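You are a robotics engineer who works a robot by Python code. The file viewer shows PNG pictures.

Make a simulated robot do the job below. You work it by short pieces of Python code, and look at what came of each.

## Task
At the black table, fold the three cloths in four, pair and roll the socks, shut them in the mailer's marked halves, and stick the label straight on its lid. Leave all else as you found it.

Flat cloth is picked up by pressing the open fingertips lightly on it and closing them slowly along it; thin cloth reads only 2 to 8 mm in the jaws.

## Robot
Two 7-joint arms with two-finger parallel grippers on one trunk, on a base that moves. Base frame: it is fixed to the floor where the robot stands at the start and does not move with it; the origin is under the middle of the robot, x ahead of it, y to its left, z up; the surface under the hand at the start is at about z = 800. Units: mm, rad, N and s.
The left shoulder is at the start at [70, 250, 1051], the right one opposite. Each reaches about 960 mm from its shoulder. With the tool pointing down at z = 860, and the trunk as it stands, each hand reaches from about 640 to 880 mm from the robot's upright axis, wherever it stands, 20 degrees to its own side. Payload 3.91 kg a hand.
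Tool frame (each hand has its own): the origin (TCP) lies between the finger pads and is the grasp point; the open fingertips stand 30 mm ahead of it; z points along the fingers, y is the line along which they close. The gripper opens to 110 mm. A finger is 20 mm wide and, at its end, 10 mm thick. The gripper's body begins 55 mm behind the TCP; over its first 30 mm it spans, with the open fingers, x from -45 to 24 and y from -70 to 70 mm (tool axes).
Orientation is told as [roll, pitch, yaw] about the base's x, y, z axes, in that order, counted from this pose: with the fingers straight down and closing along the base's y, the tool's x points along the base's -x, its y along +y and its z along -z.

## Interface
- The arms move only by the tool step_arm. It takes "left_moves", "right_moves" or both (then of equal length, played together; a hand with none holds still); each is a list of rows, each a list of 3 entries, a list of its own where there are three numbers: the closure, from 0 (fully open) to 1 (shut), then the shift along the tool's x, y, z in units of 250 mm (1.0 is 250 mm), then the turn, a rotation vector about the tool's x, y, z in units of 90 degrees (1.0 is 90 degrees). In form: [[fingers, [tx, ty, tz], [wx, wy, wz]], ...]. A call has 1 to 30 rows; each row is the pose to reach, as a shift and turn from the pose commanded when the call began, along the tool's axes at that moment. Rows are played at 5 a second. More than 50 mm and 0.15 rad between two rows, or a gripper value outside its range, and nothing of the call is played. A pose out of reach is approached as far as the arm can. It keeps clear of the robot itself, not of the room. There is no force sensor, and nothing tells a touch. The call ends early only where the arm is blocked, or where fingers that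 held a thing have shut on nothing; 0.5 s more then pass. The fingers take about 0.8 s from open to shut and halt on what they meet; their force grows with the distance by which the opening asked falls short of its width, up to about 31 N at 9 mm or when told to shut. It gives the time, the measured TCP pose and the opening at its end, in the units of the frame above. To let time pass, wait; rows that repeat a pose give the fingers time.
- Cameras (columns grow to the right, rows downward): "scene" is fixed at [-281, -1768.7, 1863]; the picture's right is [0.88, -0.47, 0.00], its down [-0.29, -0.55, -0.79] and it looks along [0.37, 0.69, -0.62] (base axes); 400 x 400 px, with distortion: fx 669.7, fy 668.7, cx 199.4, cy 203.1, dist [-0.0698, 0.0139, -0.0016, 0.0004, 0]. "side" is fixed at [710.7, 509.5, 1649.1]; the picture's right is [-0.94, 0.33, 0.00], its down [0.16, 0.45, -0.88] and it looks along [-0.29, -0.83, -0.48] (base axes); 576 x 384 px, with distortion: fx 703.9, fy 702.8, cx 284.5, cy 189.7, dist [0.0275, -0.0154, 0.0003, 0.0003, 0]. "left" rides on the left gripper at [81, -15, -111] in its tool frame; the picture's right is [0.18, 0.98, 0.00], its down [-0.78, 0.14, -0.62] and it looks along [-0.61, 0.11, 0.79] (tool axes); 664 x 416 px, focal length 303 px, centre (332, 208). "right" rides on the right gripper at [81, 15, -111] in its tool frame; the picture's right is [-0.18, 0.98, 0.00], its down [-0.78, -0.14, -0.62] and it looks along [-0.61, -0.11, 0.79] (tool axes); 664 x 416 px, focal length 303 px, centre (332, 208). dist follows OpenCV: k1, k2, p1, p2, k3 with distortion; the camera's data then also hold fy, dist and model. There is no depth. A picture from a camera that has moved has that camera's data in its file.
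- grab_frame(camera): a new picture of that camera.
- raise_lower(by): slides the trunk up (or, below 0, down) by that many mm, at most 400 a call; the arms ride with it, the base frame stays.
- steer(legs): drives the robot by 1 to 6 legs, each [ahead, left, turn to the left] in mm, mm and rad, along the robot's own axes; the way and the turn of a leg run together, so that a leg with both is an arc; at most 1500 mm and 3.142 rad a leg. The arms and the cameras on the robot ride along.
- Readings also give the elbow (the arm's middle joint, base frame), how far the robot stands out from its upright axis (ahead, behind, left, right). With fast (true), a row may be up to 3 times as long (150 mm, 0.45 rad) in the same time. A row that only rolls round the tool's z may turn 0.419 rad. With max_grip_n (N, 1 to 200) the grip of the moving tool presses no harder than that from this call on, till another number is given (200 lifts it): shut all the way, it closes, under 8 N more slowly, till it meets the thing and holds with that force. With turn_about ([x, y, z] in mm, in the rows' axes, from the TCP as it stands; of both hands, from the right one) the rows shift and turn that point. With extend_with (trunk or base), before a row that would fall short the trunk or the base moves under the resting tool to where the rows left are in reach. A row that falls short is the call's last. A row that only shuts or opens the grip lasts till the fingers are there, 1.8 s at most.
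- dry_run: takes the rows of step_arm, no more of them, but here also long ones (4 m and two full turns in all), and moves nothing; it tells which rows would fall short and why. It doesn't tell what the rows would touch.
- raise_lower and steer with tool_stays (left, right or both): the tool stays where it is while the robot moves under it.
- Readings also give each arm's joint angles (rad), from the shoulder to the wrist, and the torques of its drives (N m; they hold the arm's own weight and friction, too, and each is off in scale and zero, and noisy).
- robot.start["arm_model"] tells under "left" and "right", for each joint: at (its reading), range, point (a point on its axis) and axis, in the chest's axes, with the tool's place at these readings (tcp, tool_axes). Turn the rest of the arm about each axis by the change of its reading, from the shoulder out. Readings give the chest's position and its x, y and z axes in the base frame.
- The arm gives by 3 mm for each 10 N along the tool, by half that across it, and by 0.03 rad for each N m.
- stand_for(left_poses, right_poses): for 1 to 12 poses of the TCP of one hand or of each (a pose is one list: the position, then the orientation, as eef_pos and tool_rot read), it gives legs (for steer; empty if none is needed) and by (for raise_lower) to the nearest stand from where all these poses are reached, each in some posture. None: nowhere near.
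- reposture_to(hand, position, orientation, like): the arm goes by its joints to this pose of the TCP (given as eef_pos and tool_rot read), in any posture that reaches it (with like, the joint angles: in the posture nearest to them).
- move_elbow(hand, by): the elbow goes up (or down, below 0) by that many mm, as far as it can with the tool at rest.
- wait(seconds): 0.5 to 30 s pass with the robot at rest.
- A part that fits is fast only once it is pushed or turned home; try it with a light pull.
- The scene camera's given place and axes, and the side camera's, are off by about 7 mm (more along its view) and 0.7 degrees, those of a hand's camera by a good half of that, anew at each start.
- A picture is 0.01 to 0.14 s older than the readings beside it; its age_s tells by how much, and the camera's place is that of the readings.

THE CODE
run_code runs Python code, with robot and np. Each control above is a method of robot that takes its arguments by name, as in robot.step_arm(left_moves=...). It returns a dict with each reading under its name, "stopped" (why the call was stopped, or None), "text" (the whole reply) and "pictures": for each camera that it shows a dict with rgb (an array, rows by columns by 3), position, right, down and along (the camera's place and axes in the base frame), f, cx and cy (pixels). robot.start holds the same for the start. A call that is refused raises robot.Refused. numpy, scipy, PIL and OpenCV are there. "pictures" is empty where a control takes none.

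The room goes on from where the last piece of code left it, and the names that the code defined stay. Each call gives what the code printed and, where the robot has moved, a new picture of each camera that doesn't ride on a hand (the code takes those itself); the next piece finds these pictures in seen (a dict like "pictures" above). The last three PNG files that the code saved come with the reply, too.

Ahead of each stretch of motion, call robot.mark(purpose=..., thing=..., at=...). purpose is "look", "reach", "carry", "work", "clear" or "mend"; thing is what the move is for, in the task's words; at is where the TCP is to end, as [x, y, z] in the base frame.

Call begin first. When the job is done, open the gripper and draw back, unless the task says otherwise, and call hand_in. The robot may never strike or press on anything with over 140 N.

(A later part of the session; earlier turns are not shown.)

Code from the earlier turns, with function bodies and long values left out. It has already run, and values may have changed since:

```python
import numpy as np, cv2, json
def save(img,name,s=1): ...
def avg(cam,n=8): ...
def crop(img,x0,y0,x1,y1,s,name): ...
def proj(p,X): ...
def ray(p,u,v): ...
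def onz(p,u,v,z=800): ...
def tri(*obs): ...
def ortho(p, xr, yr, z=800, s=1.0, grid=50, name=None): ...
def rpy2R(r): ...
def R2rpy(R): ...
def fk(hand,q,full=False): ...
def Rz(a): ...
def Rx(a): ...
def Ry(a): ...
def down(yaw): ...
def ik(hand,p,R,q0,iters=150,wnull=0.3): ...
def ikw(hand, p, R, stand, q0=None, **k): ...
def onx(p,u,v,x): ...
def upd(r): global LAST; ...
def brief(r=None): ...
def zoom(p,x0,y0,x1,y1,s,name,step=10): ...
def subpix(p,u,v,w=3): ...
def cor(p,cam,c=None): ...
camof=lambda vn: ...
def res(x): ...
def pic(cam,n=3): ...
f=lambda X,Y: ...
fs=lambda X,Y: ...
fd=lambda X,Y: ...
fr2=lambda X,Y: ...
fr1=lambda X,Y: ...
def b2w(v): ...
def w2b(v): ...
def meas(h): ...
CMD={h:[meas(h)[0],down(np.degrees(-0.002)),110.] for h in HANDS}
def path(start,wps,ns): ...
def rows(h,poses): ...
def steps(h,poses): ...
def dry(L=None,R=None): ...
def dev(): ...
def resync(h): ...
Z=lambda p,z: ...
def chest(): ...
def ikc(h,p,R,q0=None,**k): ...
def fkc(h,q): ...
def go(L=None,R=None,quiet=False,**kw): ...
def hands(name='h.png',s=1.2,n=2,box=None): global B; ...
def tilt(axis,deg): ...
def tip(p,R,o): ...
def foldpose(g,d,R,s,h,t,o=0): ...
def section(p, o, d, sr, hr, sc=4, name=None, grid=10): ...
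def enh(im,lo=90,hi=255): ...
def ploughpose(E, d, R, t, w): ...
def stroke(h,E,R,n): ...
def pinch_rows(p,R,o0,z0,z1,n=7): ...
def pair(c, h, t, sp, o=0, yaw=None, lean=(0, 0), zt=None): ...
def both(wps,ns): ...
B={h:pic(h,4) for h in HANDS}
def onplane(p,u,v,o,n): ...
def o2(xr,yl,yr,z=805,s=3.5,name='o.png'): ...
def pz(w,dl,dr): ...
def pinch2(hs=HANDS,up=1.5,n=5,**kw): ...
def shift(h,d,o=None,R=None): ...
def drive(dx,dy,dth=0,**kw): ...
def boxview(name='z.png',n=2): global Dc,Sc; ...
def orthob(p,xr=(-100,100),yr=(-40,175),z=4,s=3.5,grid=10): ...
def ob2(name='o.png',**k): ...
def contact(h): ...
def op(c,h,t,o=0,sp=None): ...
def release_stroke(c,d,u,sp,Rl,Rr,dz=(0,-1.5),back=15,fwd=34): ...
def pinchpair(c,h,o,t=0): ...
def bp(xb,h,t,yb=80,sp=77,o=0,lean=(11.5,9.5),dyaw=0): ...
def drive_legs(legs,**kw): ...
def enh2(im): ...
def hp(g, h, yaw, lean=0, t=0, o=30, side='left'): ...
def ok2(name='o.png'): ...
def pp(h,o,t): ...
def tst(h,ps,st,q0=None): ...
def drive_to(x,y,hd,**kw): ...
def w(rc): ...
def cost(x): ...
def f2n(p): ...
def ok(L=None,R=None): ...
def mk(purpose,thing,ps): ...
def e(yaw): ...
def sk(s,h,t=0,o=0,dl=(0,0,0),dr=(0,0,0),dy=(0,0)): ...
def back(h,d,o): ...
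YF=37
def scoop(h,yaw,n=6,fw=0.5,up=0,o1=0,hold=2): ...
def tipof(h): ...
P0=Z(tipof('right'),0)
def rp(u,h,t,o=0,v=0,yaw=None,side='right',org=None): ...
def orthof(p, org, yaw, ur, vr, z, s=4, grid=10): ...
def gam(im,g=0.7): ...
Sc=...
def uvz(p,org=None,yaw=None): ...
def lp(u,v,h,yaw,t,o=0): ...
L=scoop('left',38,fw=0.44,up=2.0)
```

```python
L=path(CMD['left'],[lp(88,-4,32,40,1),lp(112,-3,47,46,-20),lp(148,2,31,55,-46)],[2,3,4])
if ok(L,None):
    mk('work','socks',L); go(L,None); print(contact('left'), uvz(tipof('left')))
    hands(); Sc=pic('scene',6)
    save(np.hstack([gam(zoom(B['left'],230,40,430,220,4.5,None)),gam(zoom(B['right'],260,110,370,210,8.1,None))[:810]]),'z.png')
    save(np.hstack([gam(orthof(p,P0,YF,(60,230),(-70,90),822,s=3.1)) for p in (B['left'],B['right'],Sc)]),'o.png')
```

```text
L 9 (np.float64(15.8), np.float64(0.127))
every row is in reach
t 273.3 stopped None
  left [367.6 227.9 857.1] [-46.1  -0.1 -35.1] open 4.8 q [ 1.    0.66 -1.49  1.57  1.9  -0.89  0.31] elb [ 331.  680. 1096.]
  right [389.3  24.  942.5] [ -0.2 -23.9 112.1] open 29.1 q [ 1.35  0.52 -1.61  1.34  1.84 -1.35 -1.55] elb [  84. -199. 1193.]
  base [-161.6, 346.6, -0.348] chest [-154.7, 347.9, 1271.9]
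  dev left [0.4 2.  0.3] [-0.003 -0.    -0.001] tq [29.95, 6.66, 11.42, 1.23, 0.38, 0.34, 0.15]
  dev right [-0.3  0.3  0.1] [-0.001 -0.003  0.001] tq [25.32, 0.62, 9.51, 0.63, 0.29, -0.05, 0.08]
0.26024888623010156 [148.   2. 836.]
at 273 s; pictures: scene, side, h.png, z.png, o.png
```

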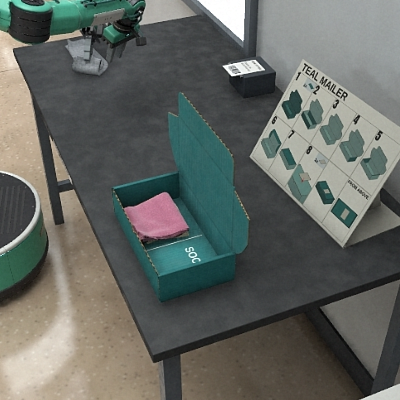

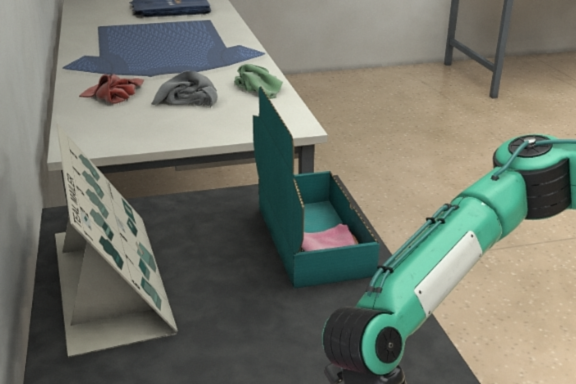

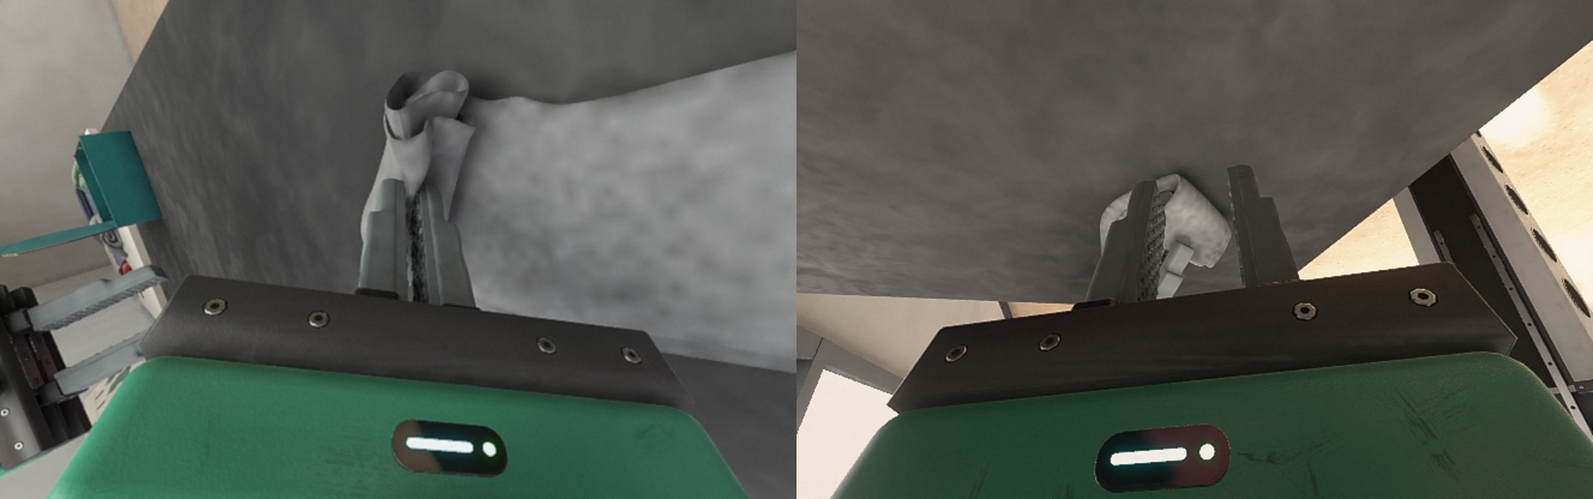

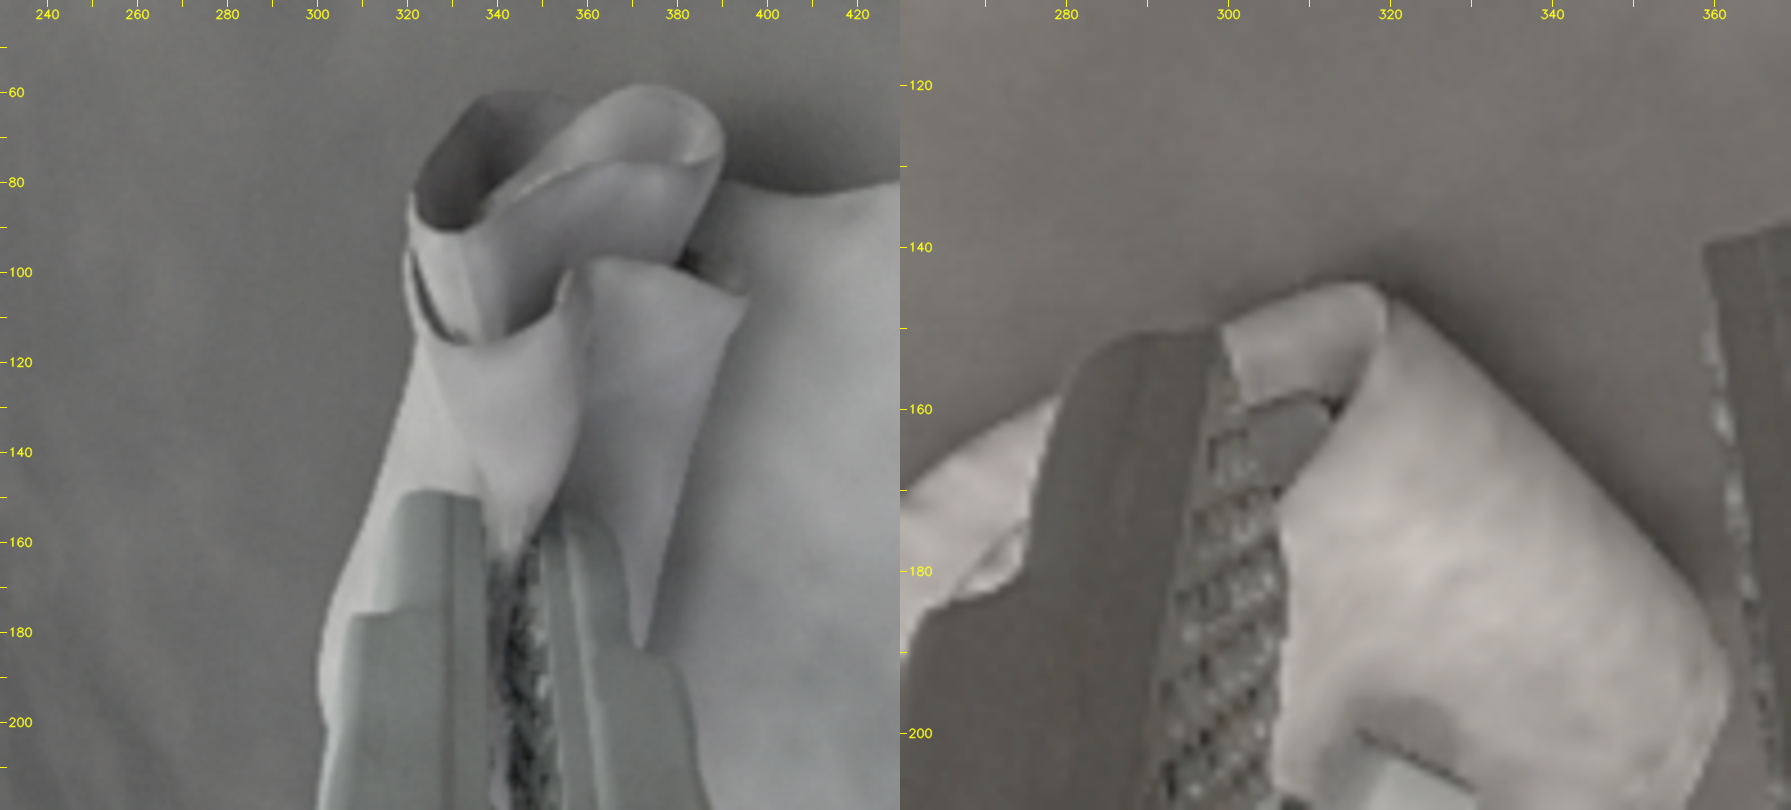

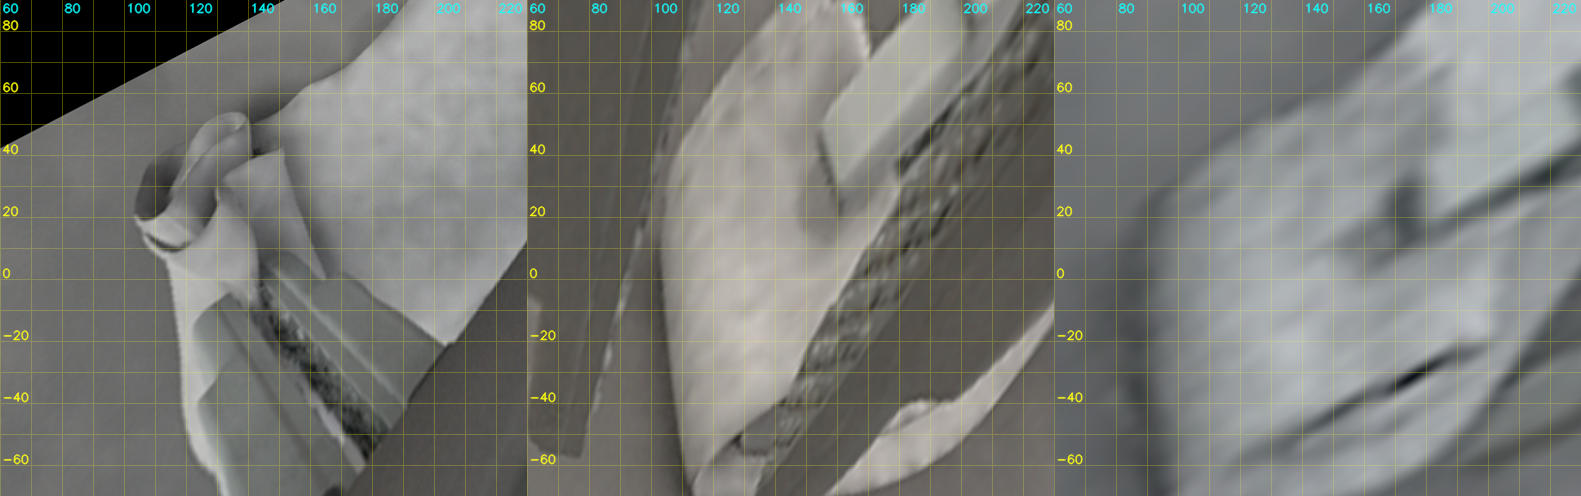

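```python
L=path(CMD['left'],[lp(162,6,27,59,-50),lp(177,12,26,64,-52)],[2,2])
if ok(L,None):
    mk('work','socks',L); go(L,None); print(contact('left'), uvz(tipof('left')))
    hands(); Sc=pic('scene',6)
    save(np.hstack([gam(zoom(B['left'],230,40,430,220,4.5,None)),gam(zoom(B['right'],260,110,370,210,8.1,None))[:810]]),'z.png')
    save(np.hstack([gam(orthof(p,P0,YF,(80,250),(-70,90),822,s=3.1)) for p in (B['left'],B['right'],Sc)]),'o.png')
```

```text
L 4 (np.float64(8.6), np.float64(0.049))
every row is in reach
t 275.3 stopped None
  left [382.1 255.9 849.7] [-52.    0.1 -26.1] open 4.6 q [ 0.92  0.74 -1.43  1.58  2.   -0.78  0.26] elb [ 311.  717. 1087.]
  right [389.5  24.6 942.7] [ -0.2 -23.9 112.1] open 29.1 q [ 1.35  0.52 -1.61  1.34  1.84 -1.35 -1.55] elb [  84. -199. 1193.]
  base [-161.6, 346.6, -0.348] chest [-154.7, 348.3, 1271.6]
  dev left [-0.2  1.   0.2] [ 0.001  0.002 -0.001] tq [28.03, 9.45, 12.04, 1.26, 0.45, 0.26, 0.22]
  dev right [-0.1  0.9  0.3] [-0.001 -0.003  0.001] tq [25.25, 0.39, 9.19, 0.57, 0.28, -0.07, 0.13]
0.23015574023031604 [177.  12. 831.]
at 275 s; pictures: scene, side, h.png, z.png, o.png
```

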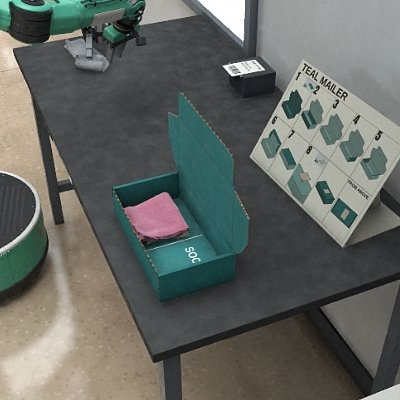

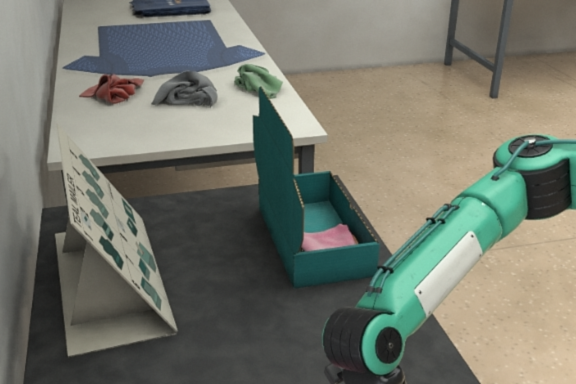

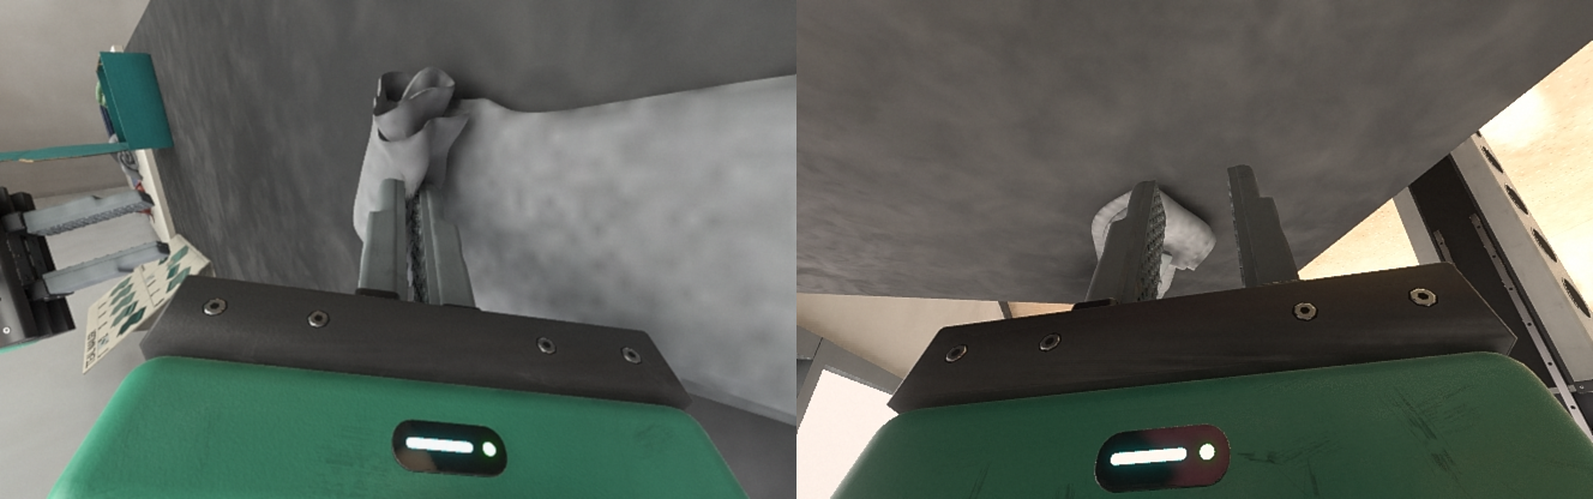

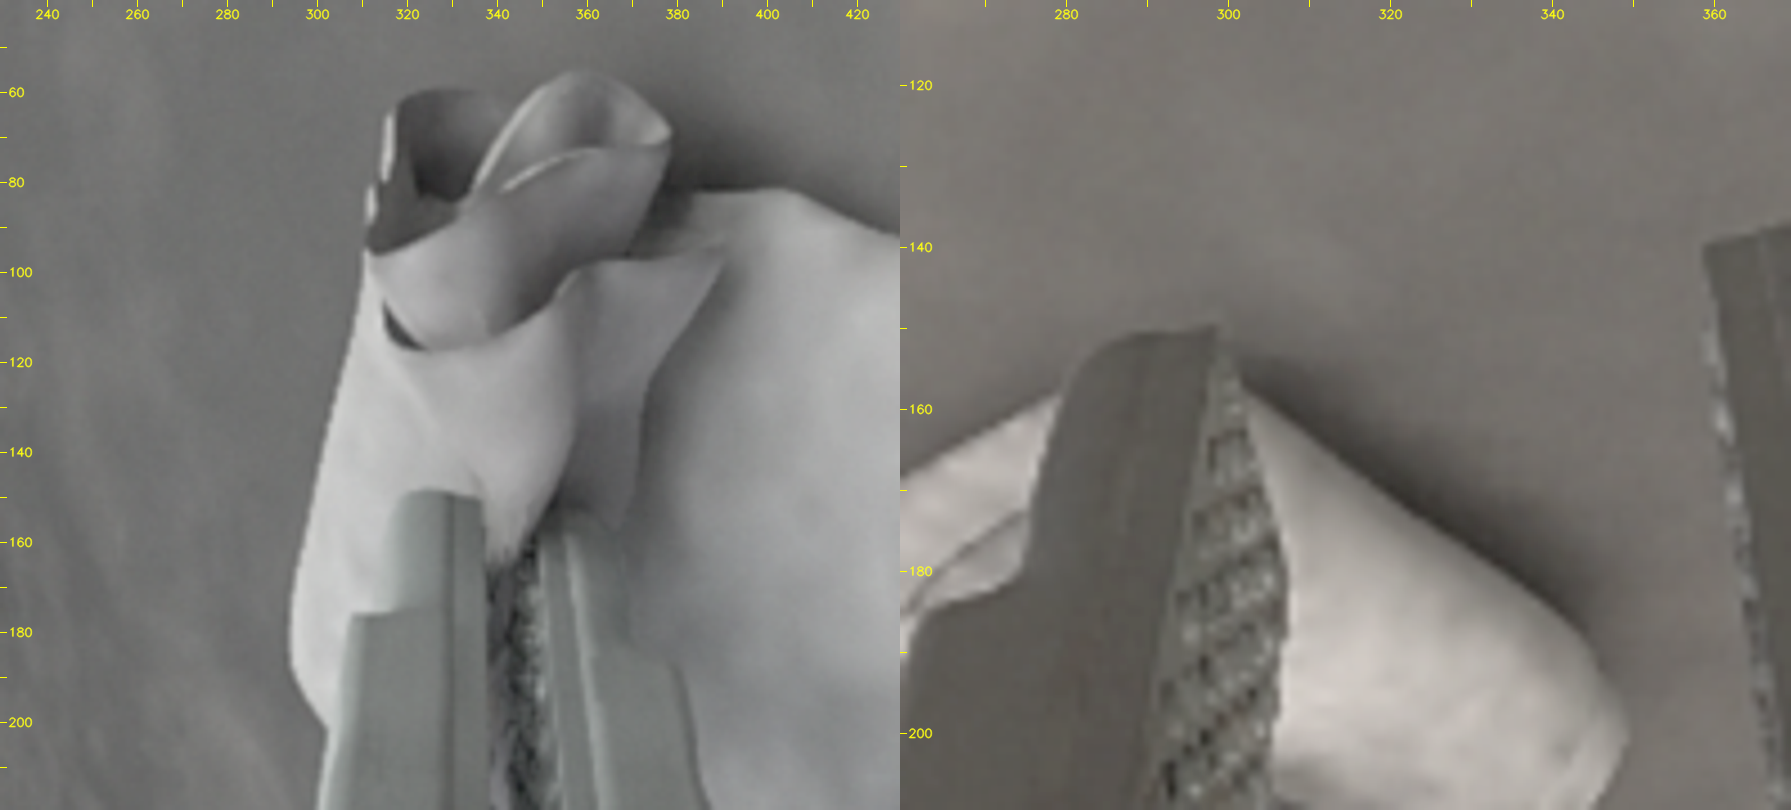

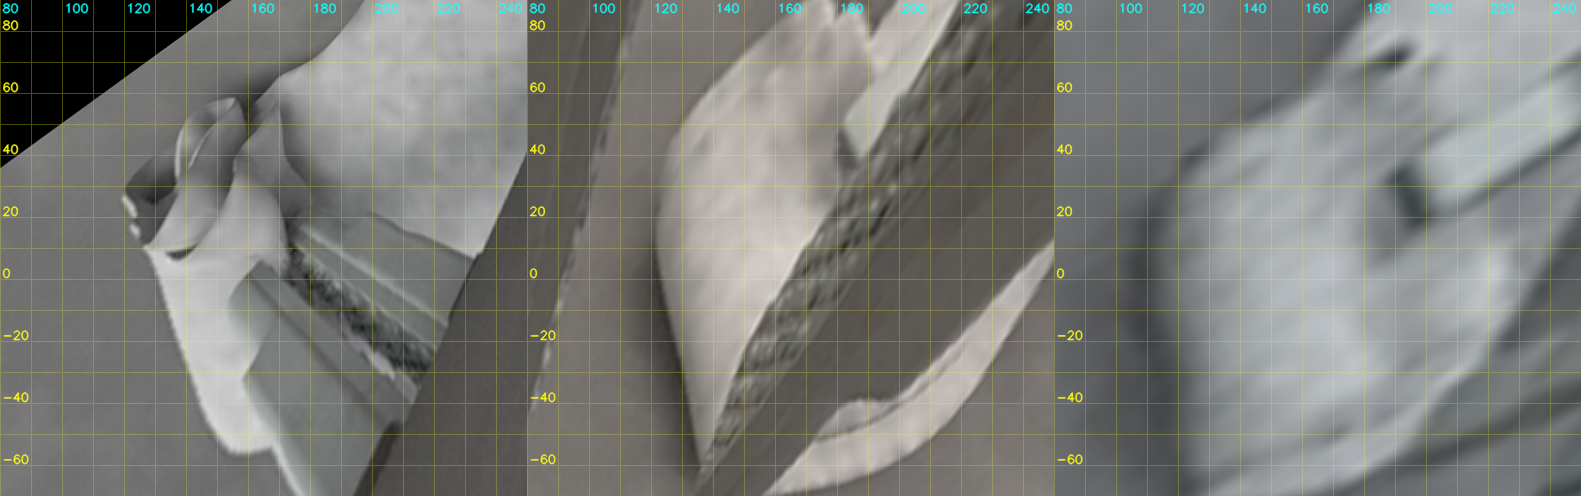

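```python
P1=Z(tipof('left'),0)
def lq(u,h,t,o=0,v=0,yaw=64,org=None,dyaw=0):
    org=P1 if org is None else org
    return hp(org+e(yaw)*u+e(yaw+90)*v,h,yaw+dyaw,t=t,o=o,side='left')
L=path(CMD['left'],[lq(-4,32,-52,o=18),lq(20,50,-46,o=20),lq(8,74,-18,o=38),lq(-22,72,14,o=56)],[2,3,4,4])
if ok(L,None):
    mk('work','socks',L); go(L,None)
    hands(); Sc=pic('scene',6)
    save(np.hstack([gam(zoom(B['left'],230,20,450,220,4.05,None)),gam(zoom(B['right'],260,110,370,210,8.1,None))[:810]]),'z.png')
    save(np.hstack([gam(orthof(p,P1,64,(-90,80),(-80,80),825,s=3.1)) for p in (B['left'],B['right'],Sc)]),'o.png')
```

```text
L 13 (np.float64(13.9), np.float64(0.14))
every row is in reach
t 278.4 stopped None
  left [358.6 207.5 906.4] [ 14.2   0.2 -25.8] open 55.6 q [ 1.44  0.28 -1.87  1.65  1.34 -1.49  1.34] elb [ 385.  514. 1213.]
  right [389.3  24.4 942.7] [ -0.2 -23.9 112.1] open 29.1 q [ 1.35  0.52 -1.61  1.35  1.84 -1.35 -1.55] elb [  84. -200. 1193.]
  base [-161.6, 346.7, -0.348] chest [-154.5, 347.8, 1271.5]
  dev left [-0.5  0.2  0.3] [0.005 0.001 0.004] tq [33.37, 2.83, 12.94, -0.67, -0.07, -0.01, 0.02]
  dev right [-0.3  0.7  0.3] [-0.001 -0.003  0.001] tq [24.96, 0.62, 9.31, 0.58, 0.23, -0.06, 0.12]
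at 278 s; pictures: scene, side, h.png, z.png, o.png
```

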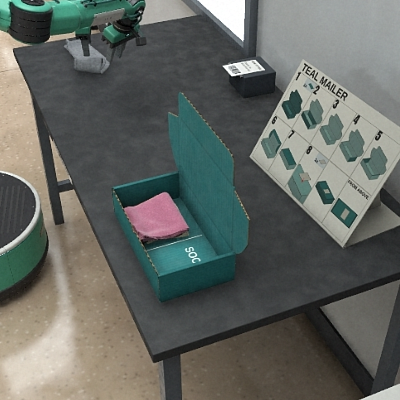

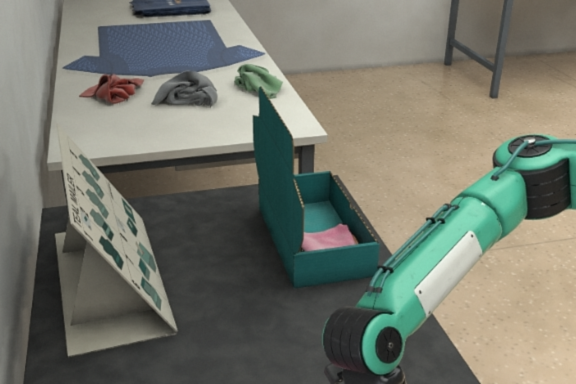

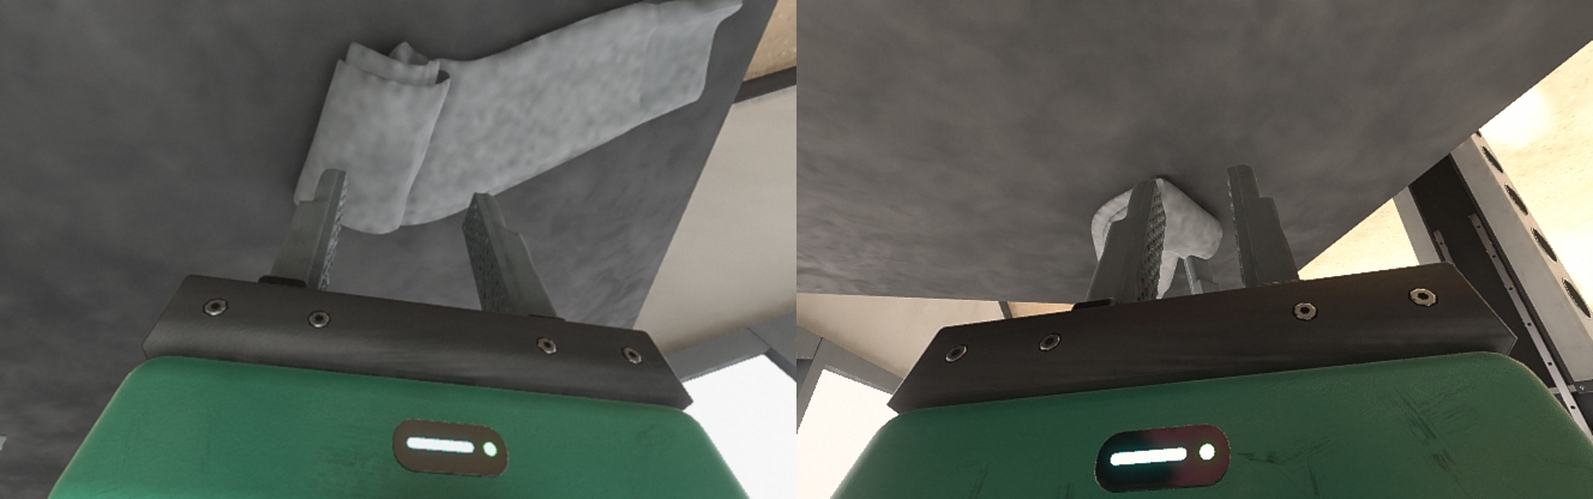

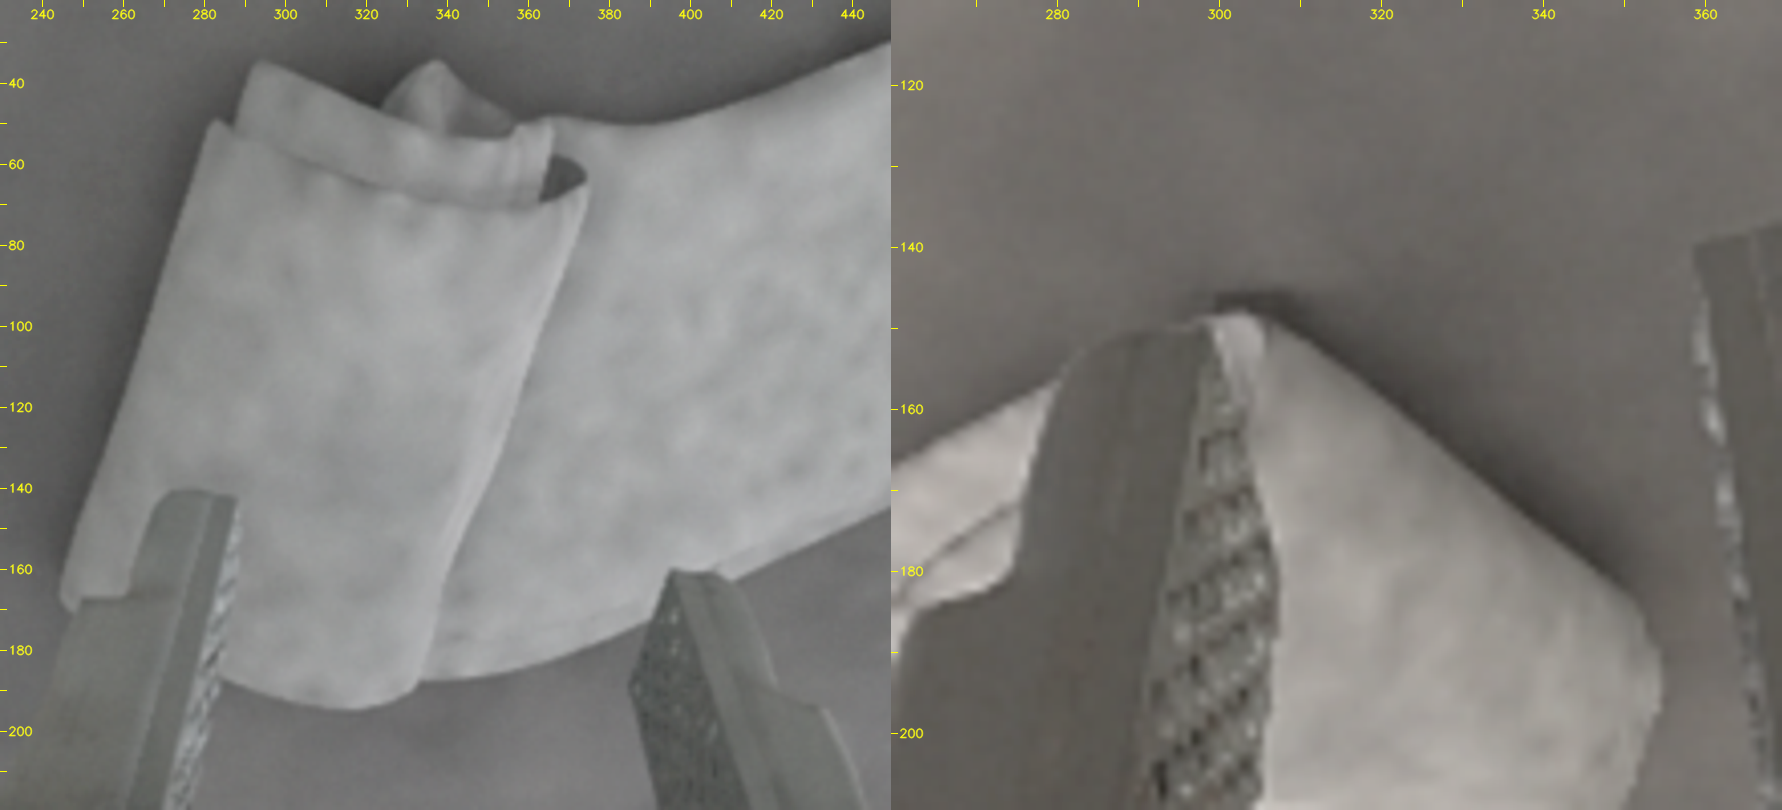

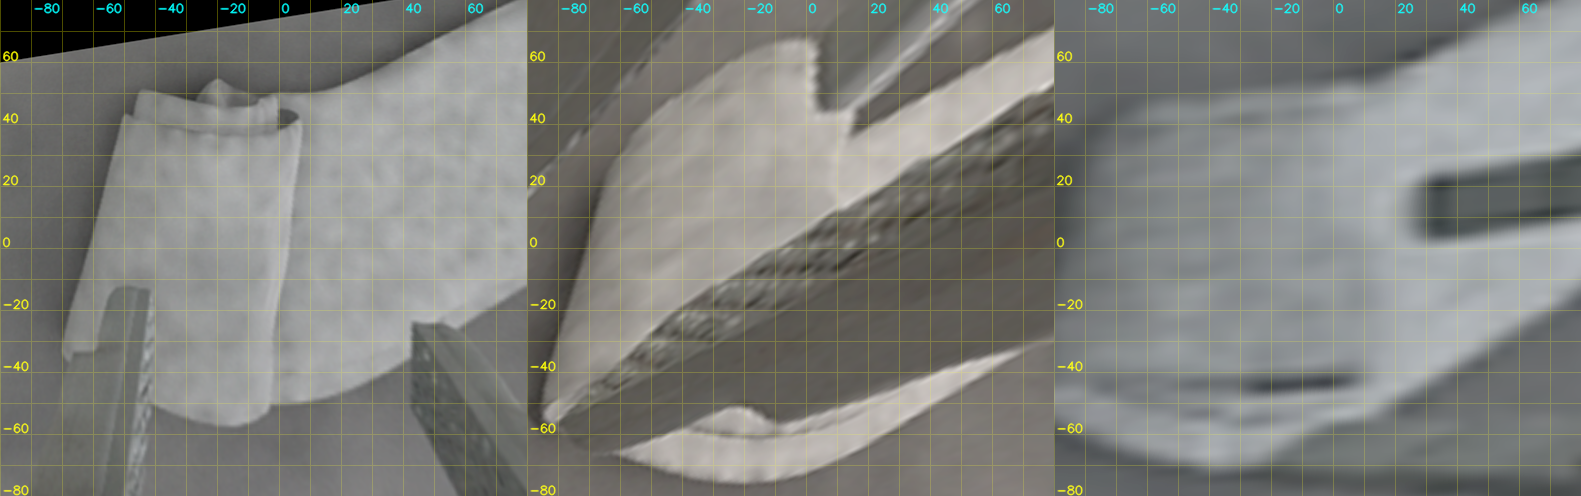

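```python
L=path(CMD['left'],[lq(-50,58,15,o=56,v=0,dyaw=-5),lq(-55,36,15,o=56,v=0,dyaw=-8),lq(-45,6.5,15,o=56,v=-1,dyaw=-8)],[2,2,4])
if ok(L,None):
    mk('reach','socks',L); go(L,None); print(contact('left'))
    hands()
    save(np.hstack([gam(zoom(B['left'],250,30,470,230,4.05,None)),gam(zoom(B['right'],260,110,370,210,8.1,None))[:810]]),'z.png')
```

```text
L 8 (np.float64(19.2), np.float64(0.044))
every row is in reach
t 280.4 stopped None
  left [347.6 185.5 842.2] [ 14.9   0.1 -34. ] open 55.9 q [ 1.35  0.19 -1.94  1.55  1.25 -1.41  1.23] elb [ 373.  482. 1178.]
  right [388.8  23.3 942.7] [ -0.2 -23.9 112.1] open 29.1 q [ 1.35  0.52 -1.61  1.35  1.84 -1.35 -1.55] elb [  84. -200. 1192.]
  base [-161.6, 346.6, -0.348] chest [-155.2, 347.1, 1271.0]
  dev left [-1.2 -0.8  1.7] [-0.     0.003  0.   ] tq [30.82, 4.35, 9.74, -1.1, -0.15, -0.78, 0.08]
  dev right [-0.8 -0.4  0.3] [-0.001 -0.003  0.001] tq [24.96, 0.32, 9.21, 0.88, 0.32, -0.02, 0.11]
1.7222252113280092
at 280 s; pictures: scene, side, h.png, z.png
```

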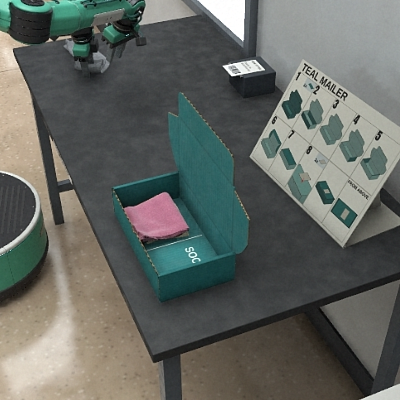

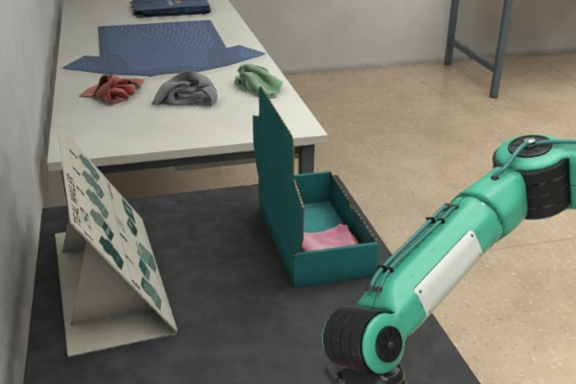

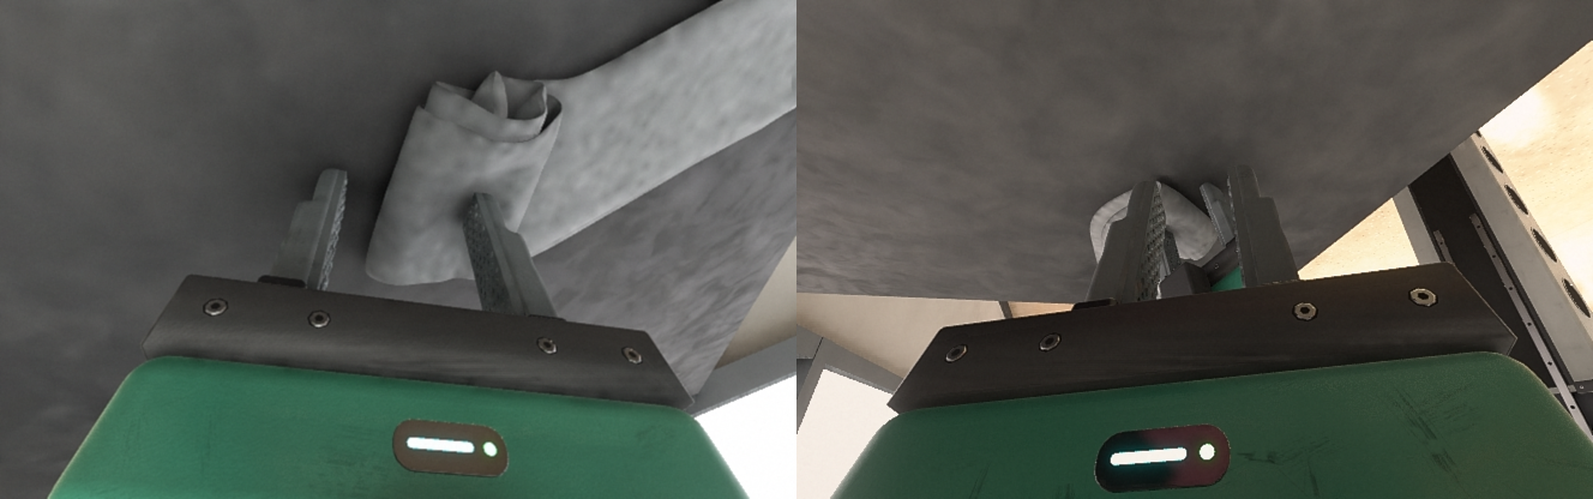

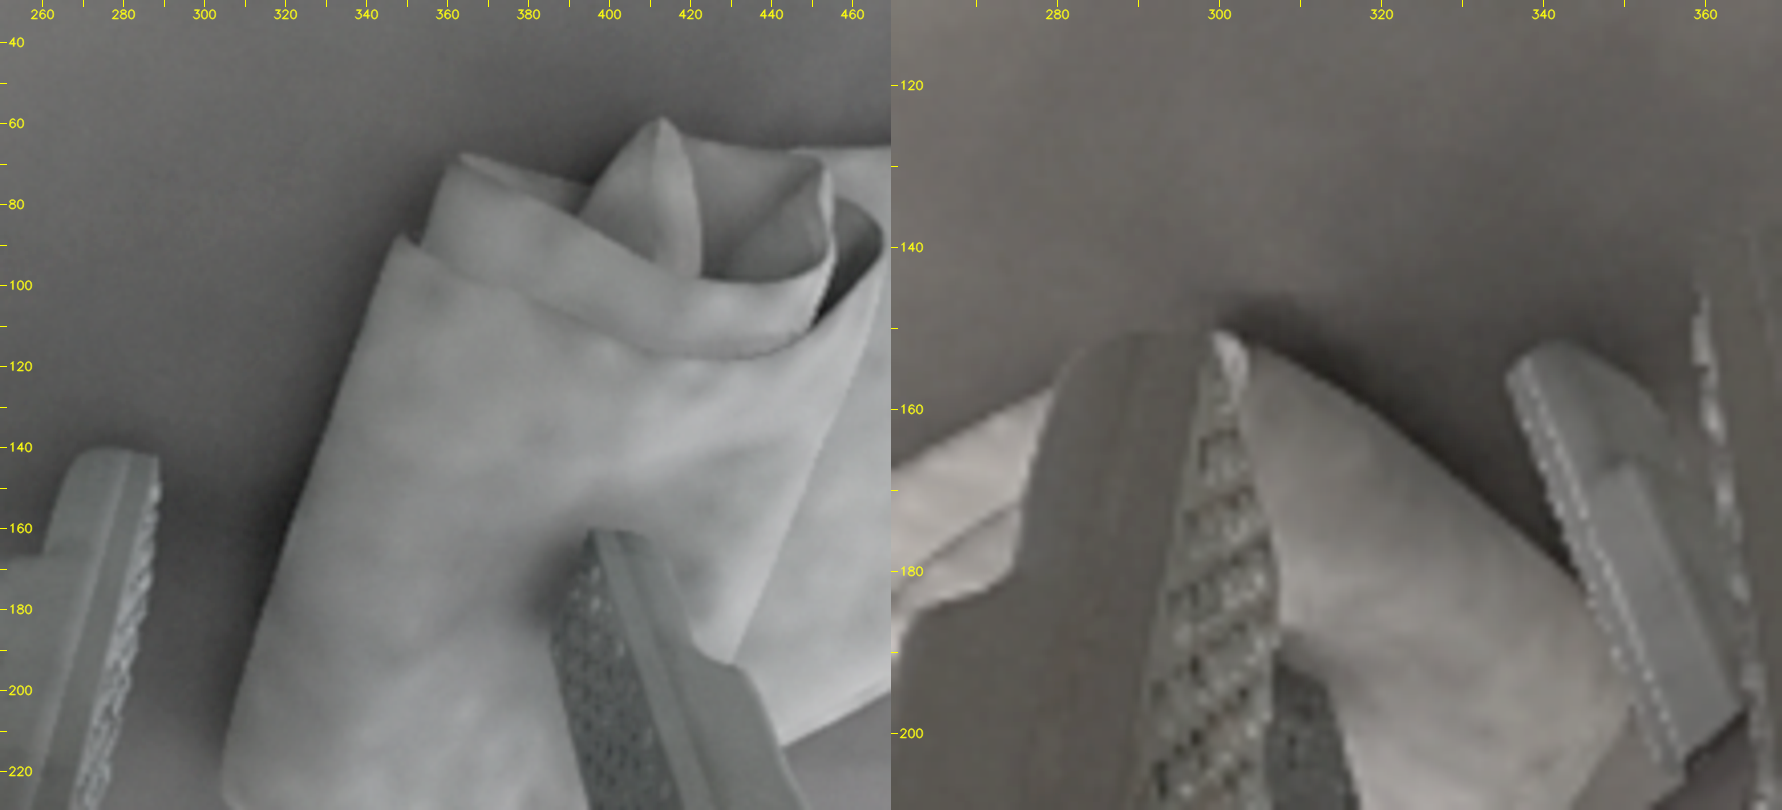

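```python
L=scoop('left',56,n=7,fw=0.45,up=4.0)
if ok(L,None):
    mk('reach','socks',L); go(L,None); print(contact('left'), uvz(tipof('left'),P1,64))
    hands()
    save(np.hstack([gam(zoom(B['left'],250,30,470,230,4.05,None)),gam(zoom(B['right'],260,110,370,210,8.1,None))[:810]]),'z.png')
```

```text
L 9 (np.float64(3.6), np.float64(0.0))
every row is in reach
t 283.0 stopped None
  left [361.8 206.7 845.4] [ 15.4  -0.1 -34. ] open 7.0 q [ 1.37  0.24 -1.96  1.58  1.25 -1.4   1.22] elb [ 378.  500. 1186.]
  right [389.3  23.6 942.7] [ -0.2 -23.9 112.1] open 29.1 q [ 1.35  0.52 -1.61  1.35  1.84 -1.35 -1.55] elb [  84. -199. 1193.]
  base [-161.6, 346.6, -0.348] chest [-154.8, 347.4, 1271.9]
  dev left [0.2 1.4 0.3] [ 0.005 -0.006  0.   ] tq [31.73, 1.4, 11.29, -0.97, -0.03, -0.11, 0.14]
  dev right [-0.3 -0.1  0.3] [-0.001 -0.003  0.001] tq [24.51, 0.25, 9.36, 0.71, 0.14, 0.04, 0.07]
0.32222521132803195 [-22.3  -4.2 816.1]
at 283 s; pictures: scene, side, h.png, z.png
```

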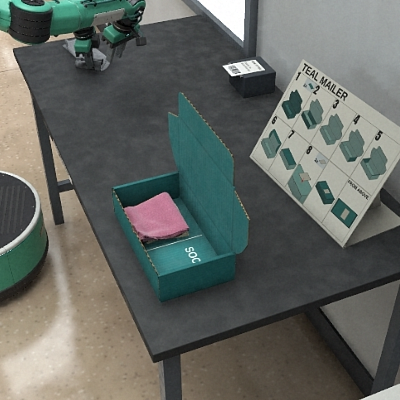

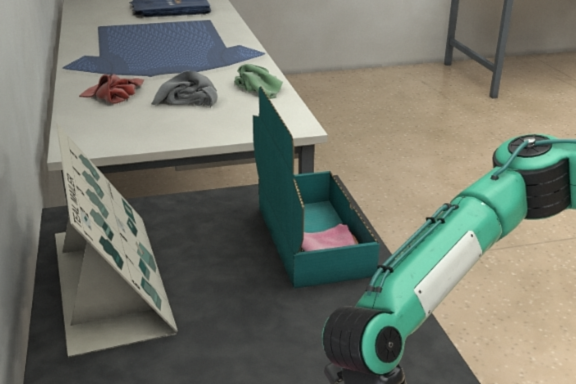

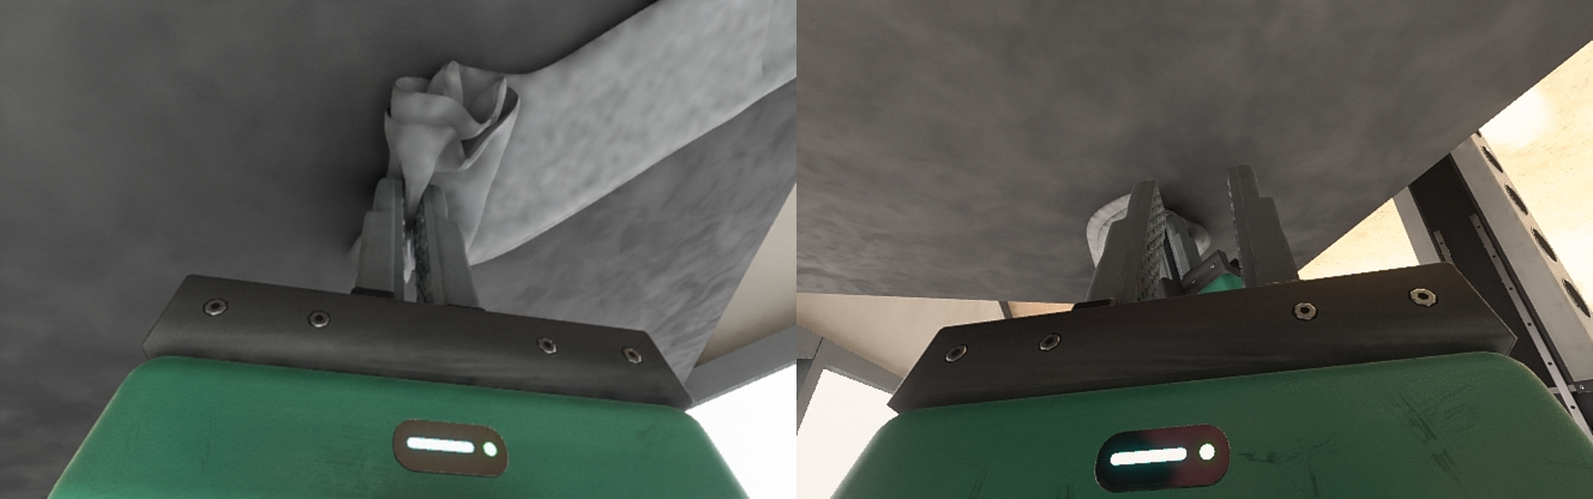

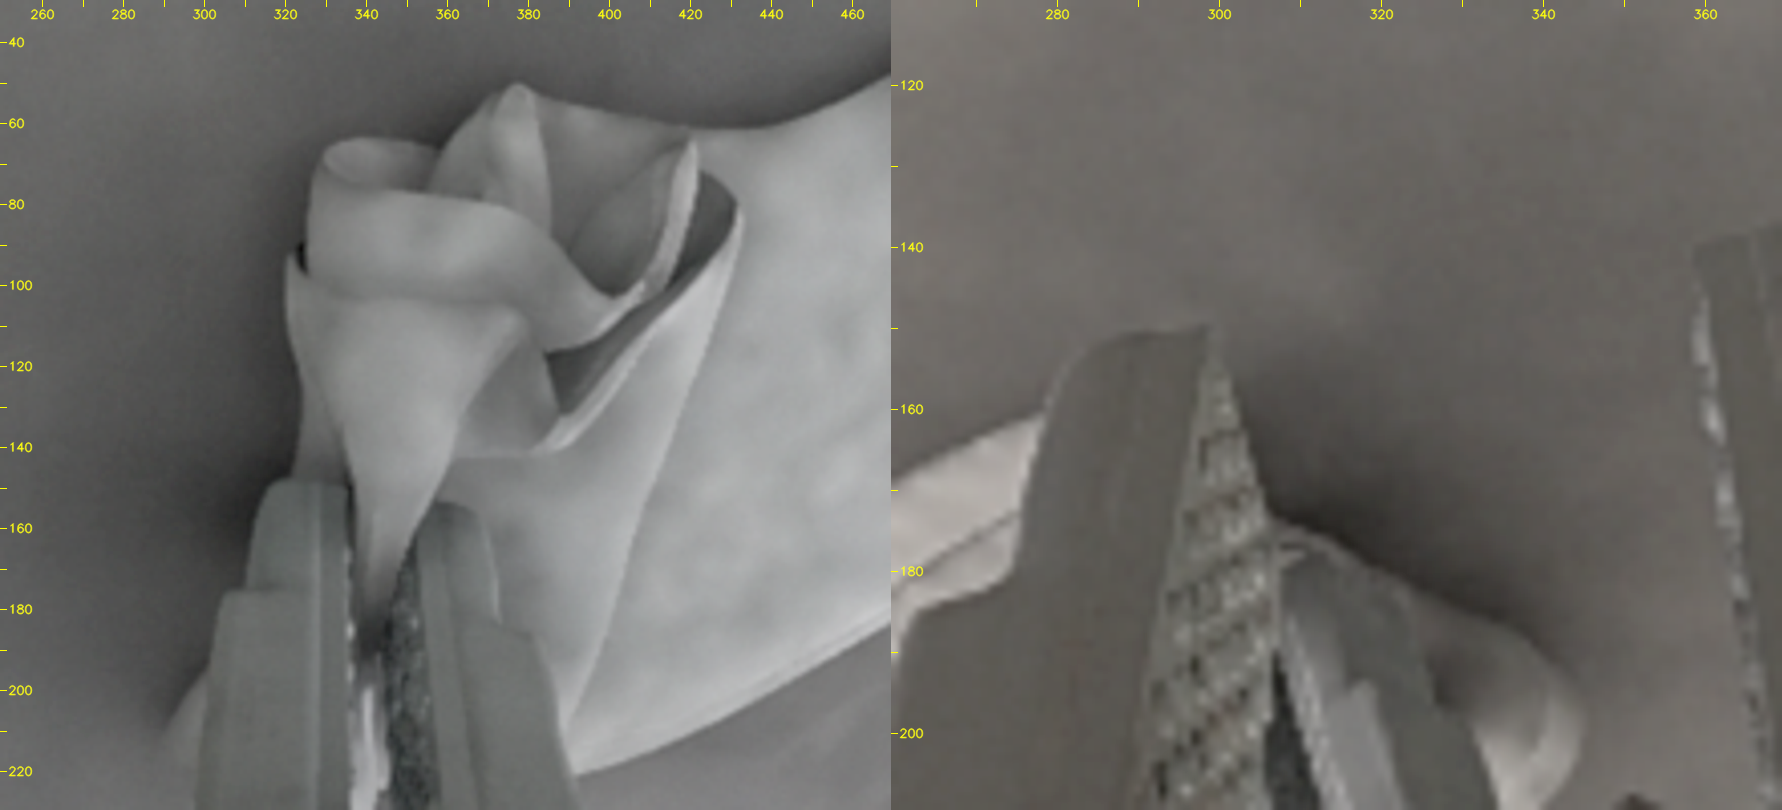

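```python
L=path(CMD['left'],[lq(-17,27,-3,v=-3,dyaw=-3),lq(2,37,-28,v=0,dyaw=6),lq(28,33,-48,v=5,dyaw=15),lq(44,27,-53,v=11,dyaw=22)],[3,4,3,2])
if ok(L,None):
    mk('work','socks',L); go(L,None); print(contact('left'), uvz(tipof('left'),P1,64))
    hands(); Sc=pic('scene',6)
    save(np.hstack([gam(zoom(B['left'],250,30,470,230,4.05,None)),gam(zoom(Sc,50,20,130,90,11.6,None))[:810]]),'z.png')
    save(np.hstack([gam(orthof(p,P1,64,(-60,110),(-70,90),825,s=3.1)) for p in (B['left'],B['right'],Sc)]),'o.png')
```

```text
L 12 (np.float64(13.1), np.float64(0.127))
every row is in reach
t 286.5 stopped None
  left [382.4 303.  850.1] [-52.6   0.1  -4.2] open 6.5 q [ 0.9   0.92 -1.52  1.8   1.77 -0.4   0.68] elb [ 287.  780. 1112.]
  right [389.7  24.7 942.4] [-1.000e-01 -2.390e+01  1.121e+02] open 29.1 q [ 1.35  0.52 -1.61  1.34  1.84 -1.35 -1.55] elb [  84. -199. 1192.]
  base [-161.6, 346.7, -0.348] chest [-154.7, 348.6, 1271.0]
  dev left [-0.6  1.1  0. ] [ 0.007  0.001 -0.004] tq [23.78, 11.95, 11.14, 2.11, 0.31, 0.69, 0.21]
  dev right [ 0.1  1.  -0. ] [-0.001 -0.002  0.001] tq [25.67, 0.76, 9.35, 0.68, 0.35, -0.04, 0.08]
0.04554930543872615 [ 44.  11. 832.]
at 287 s; pictures: scene, side, h.png, z.png, o.png
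```

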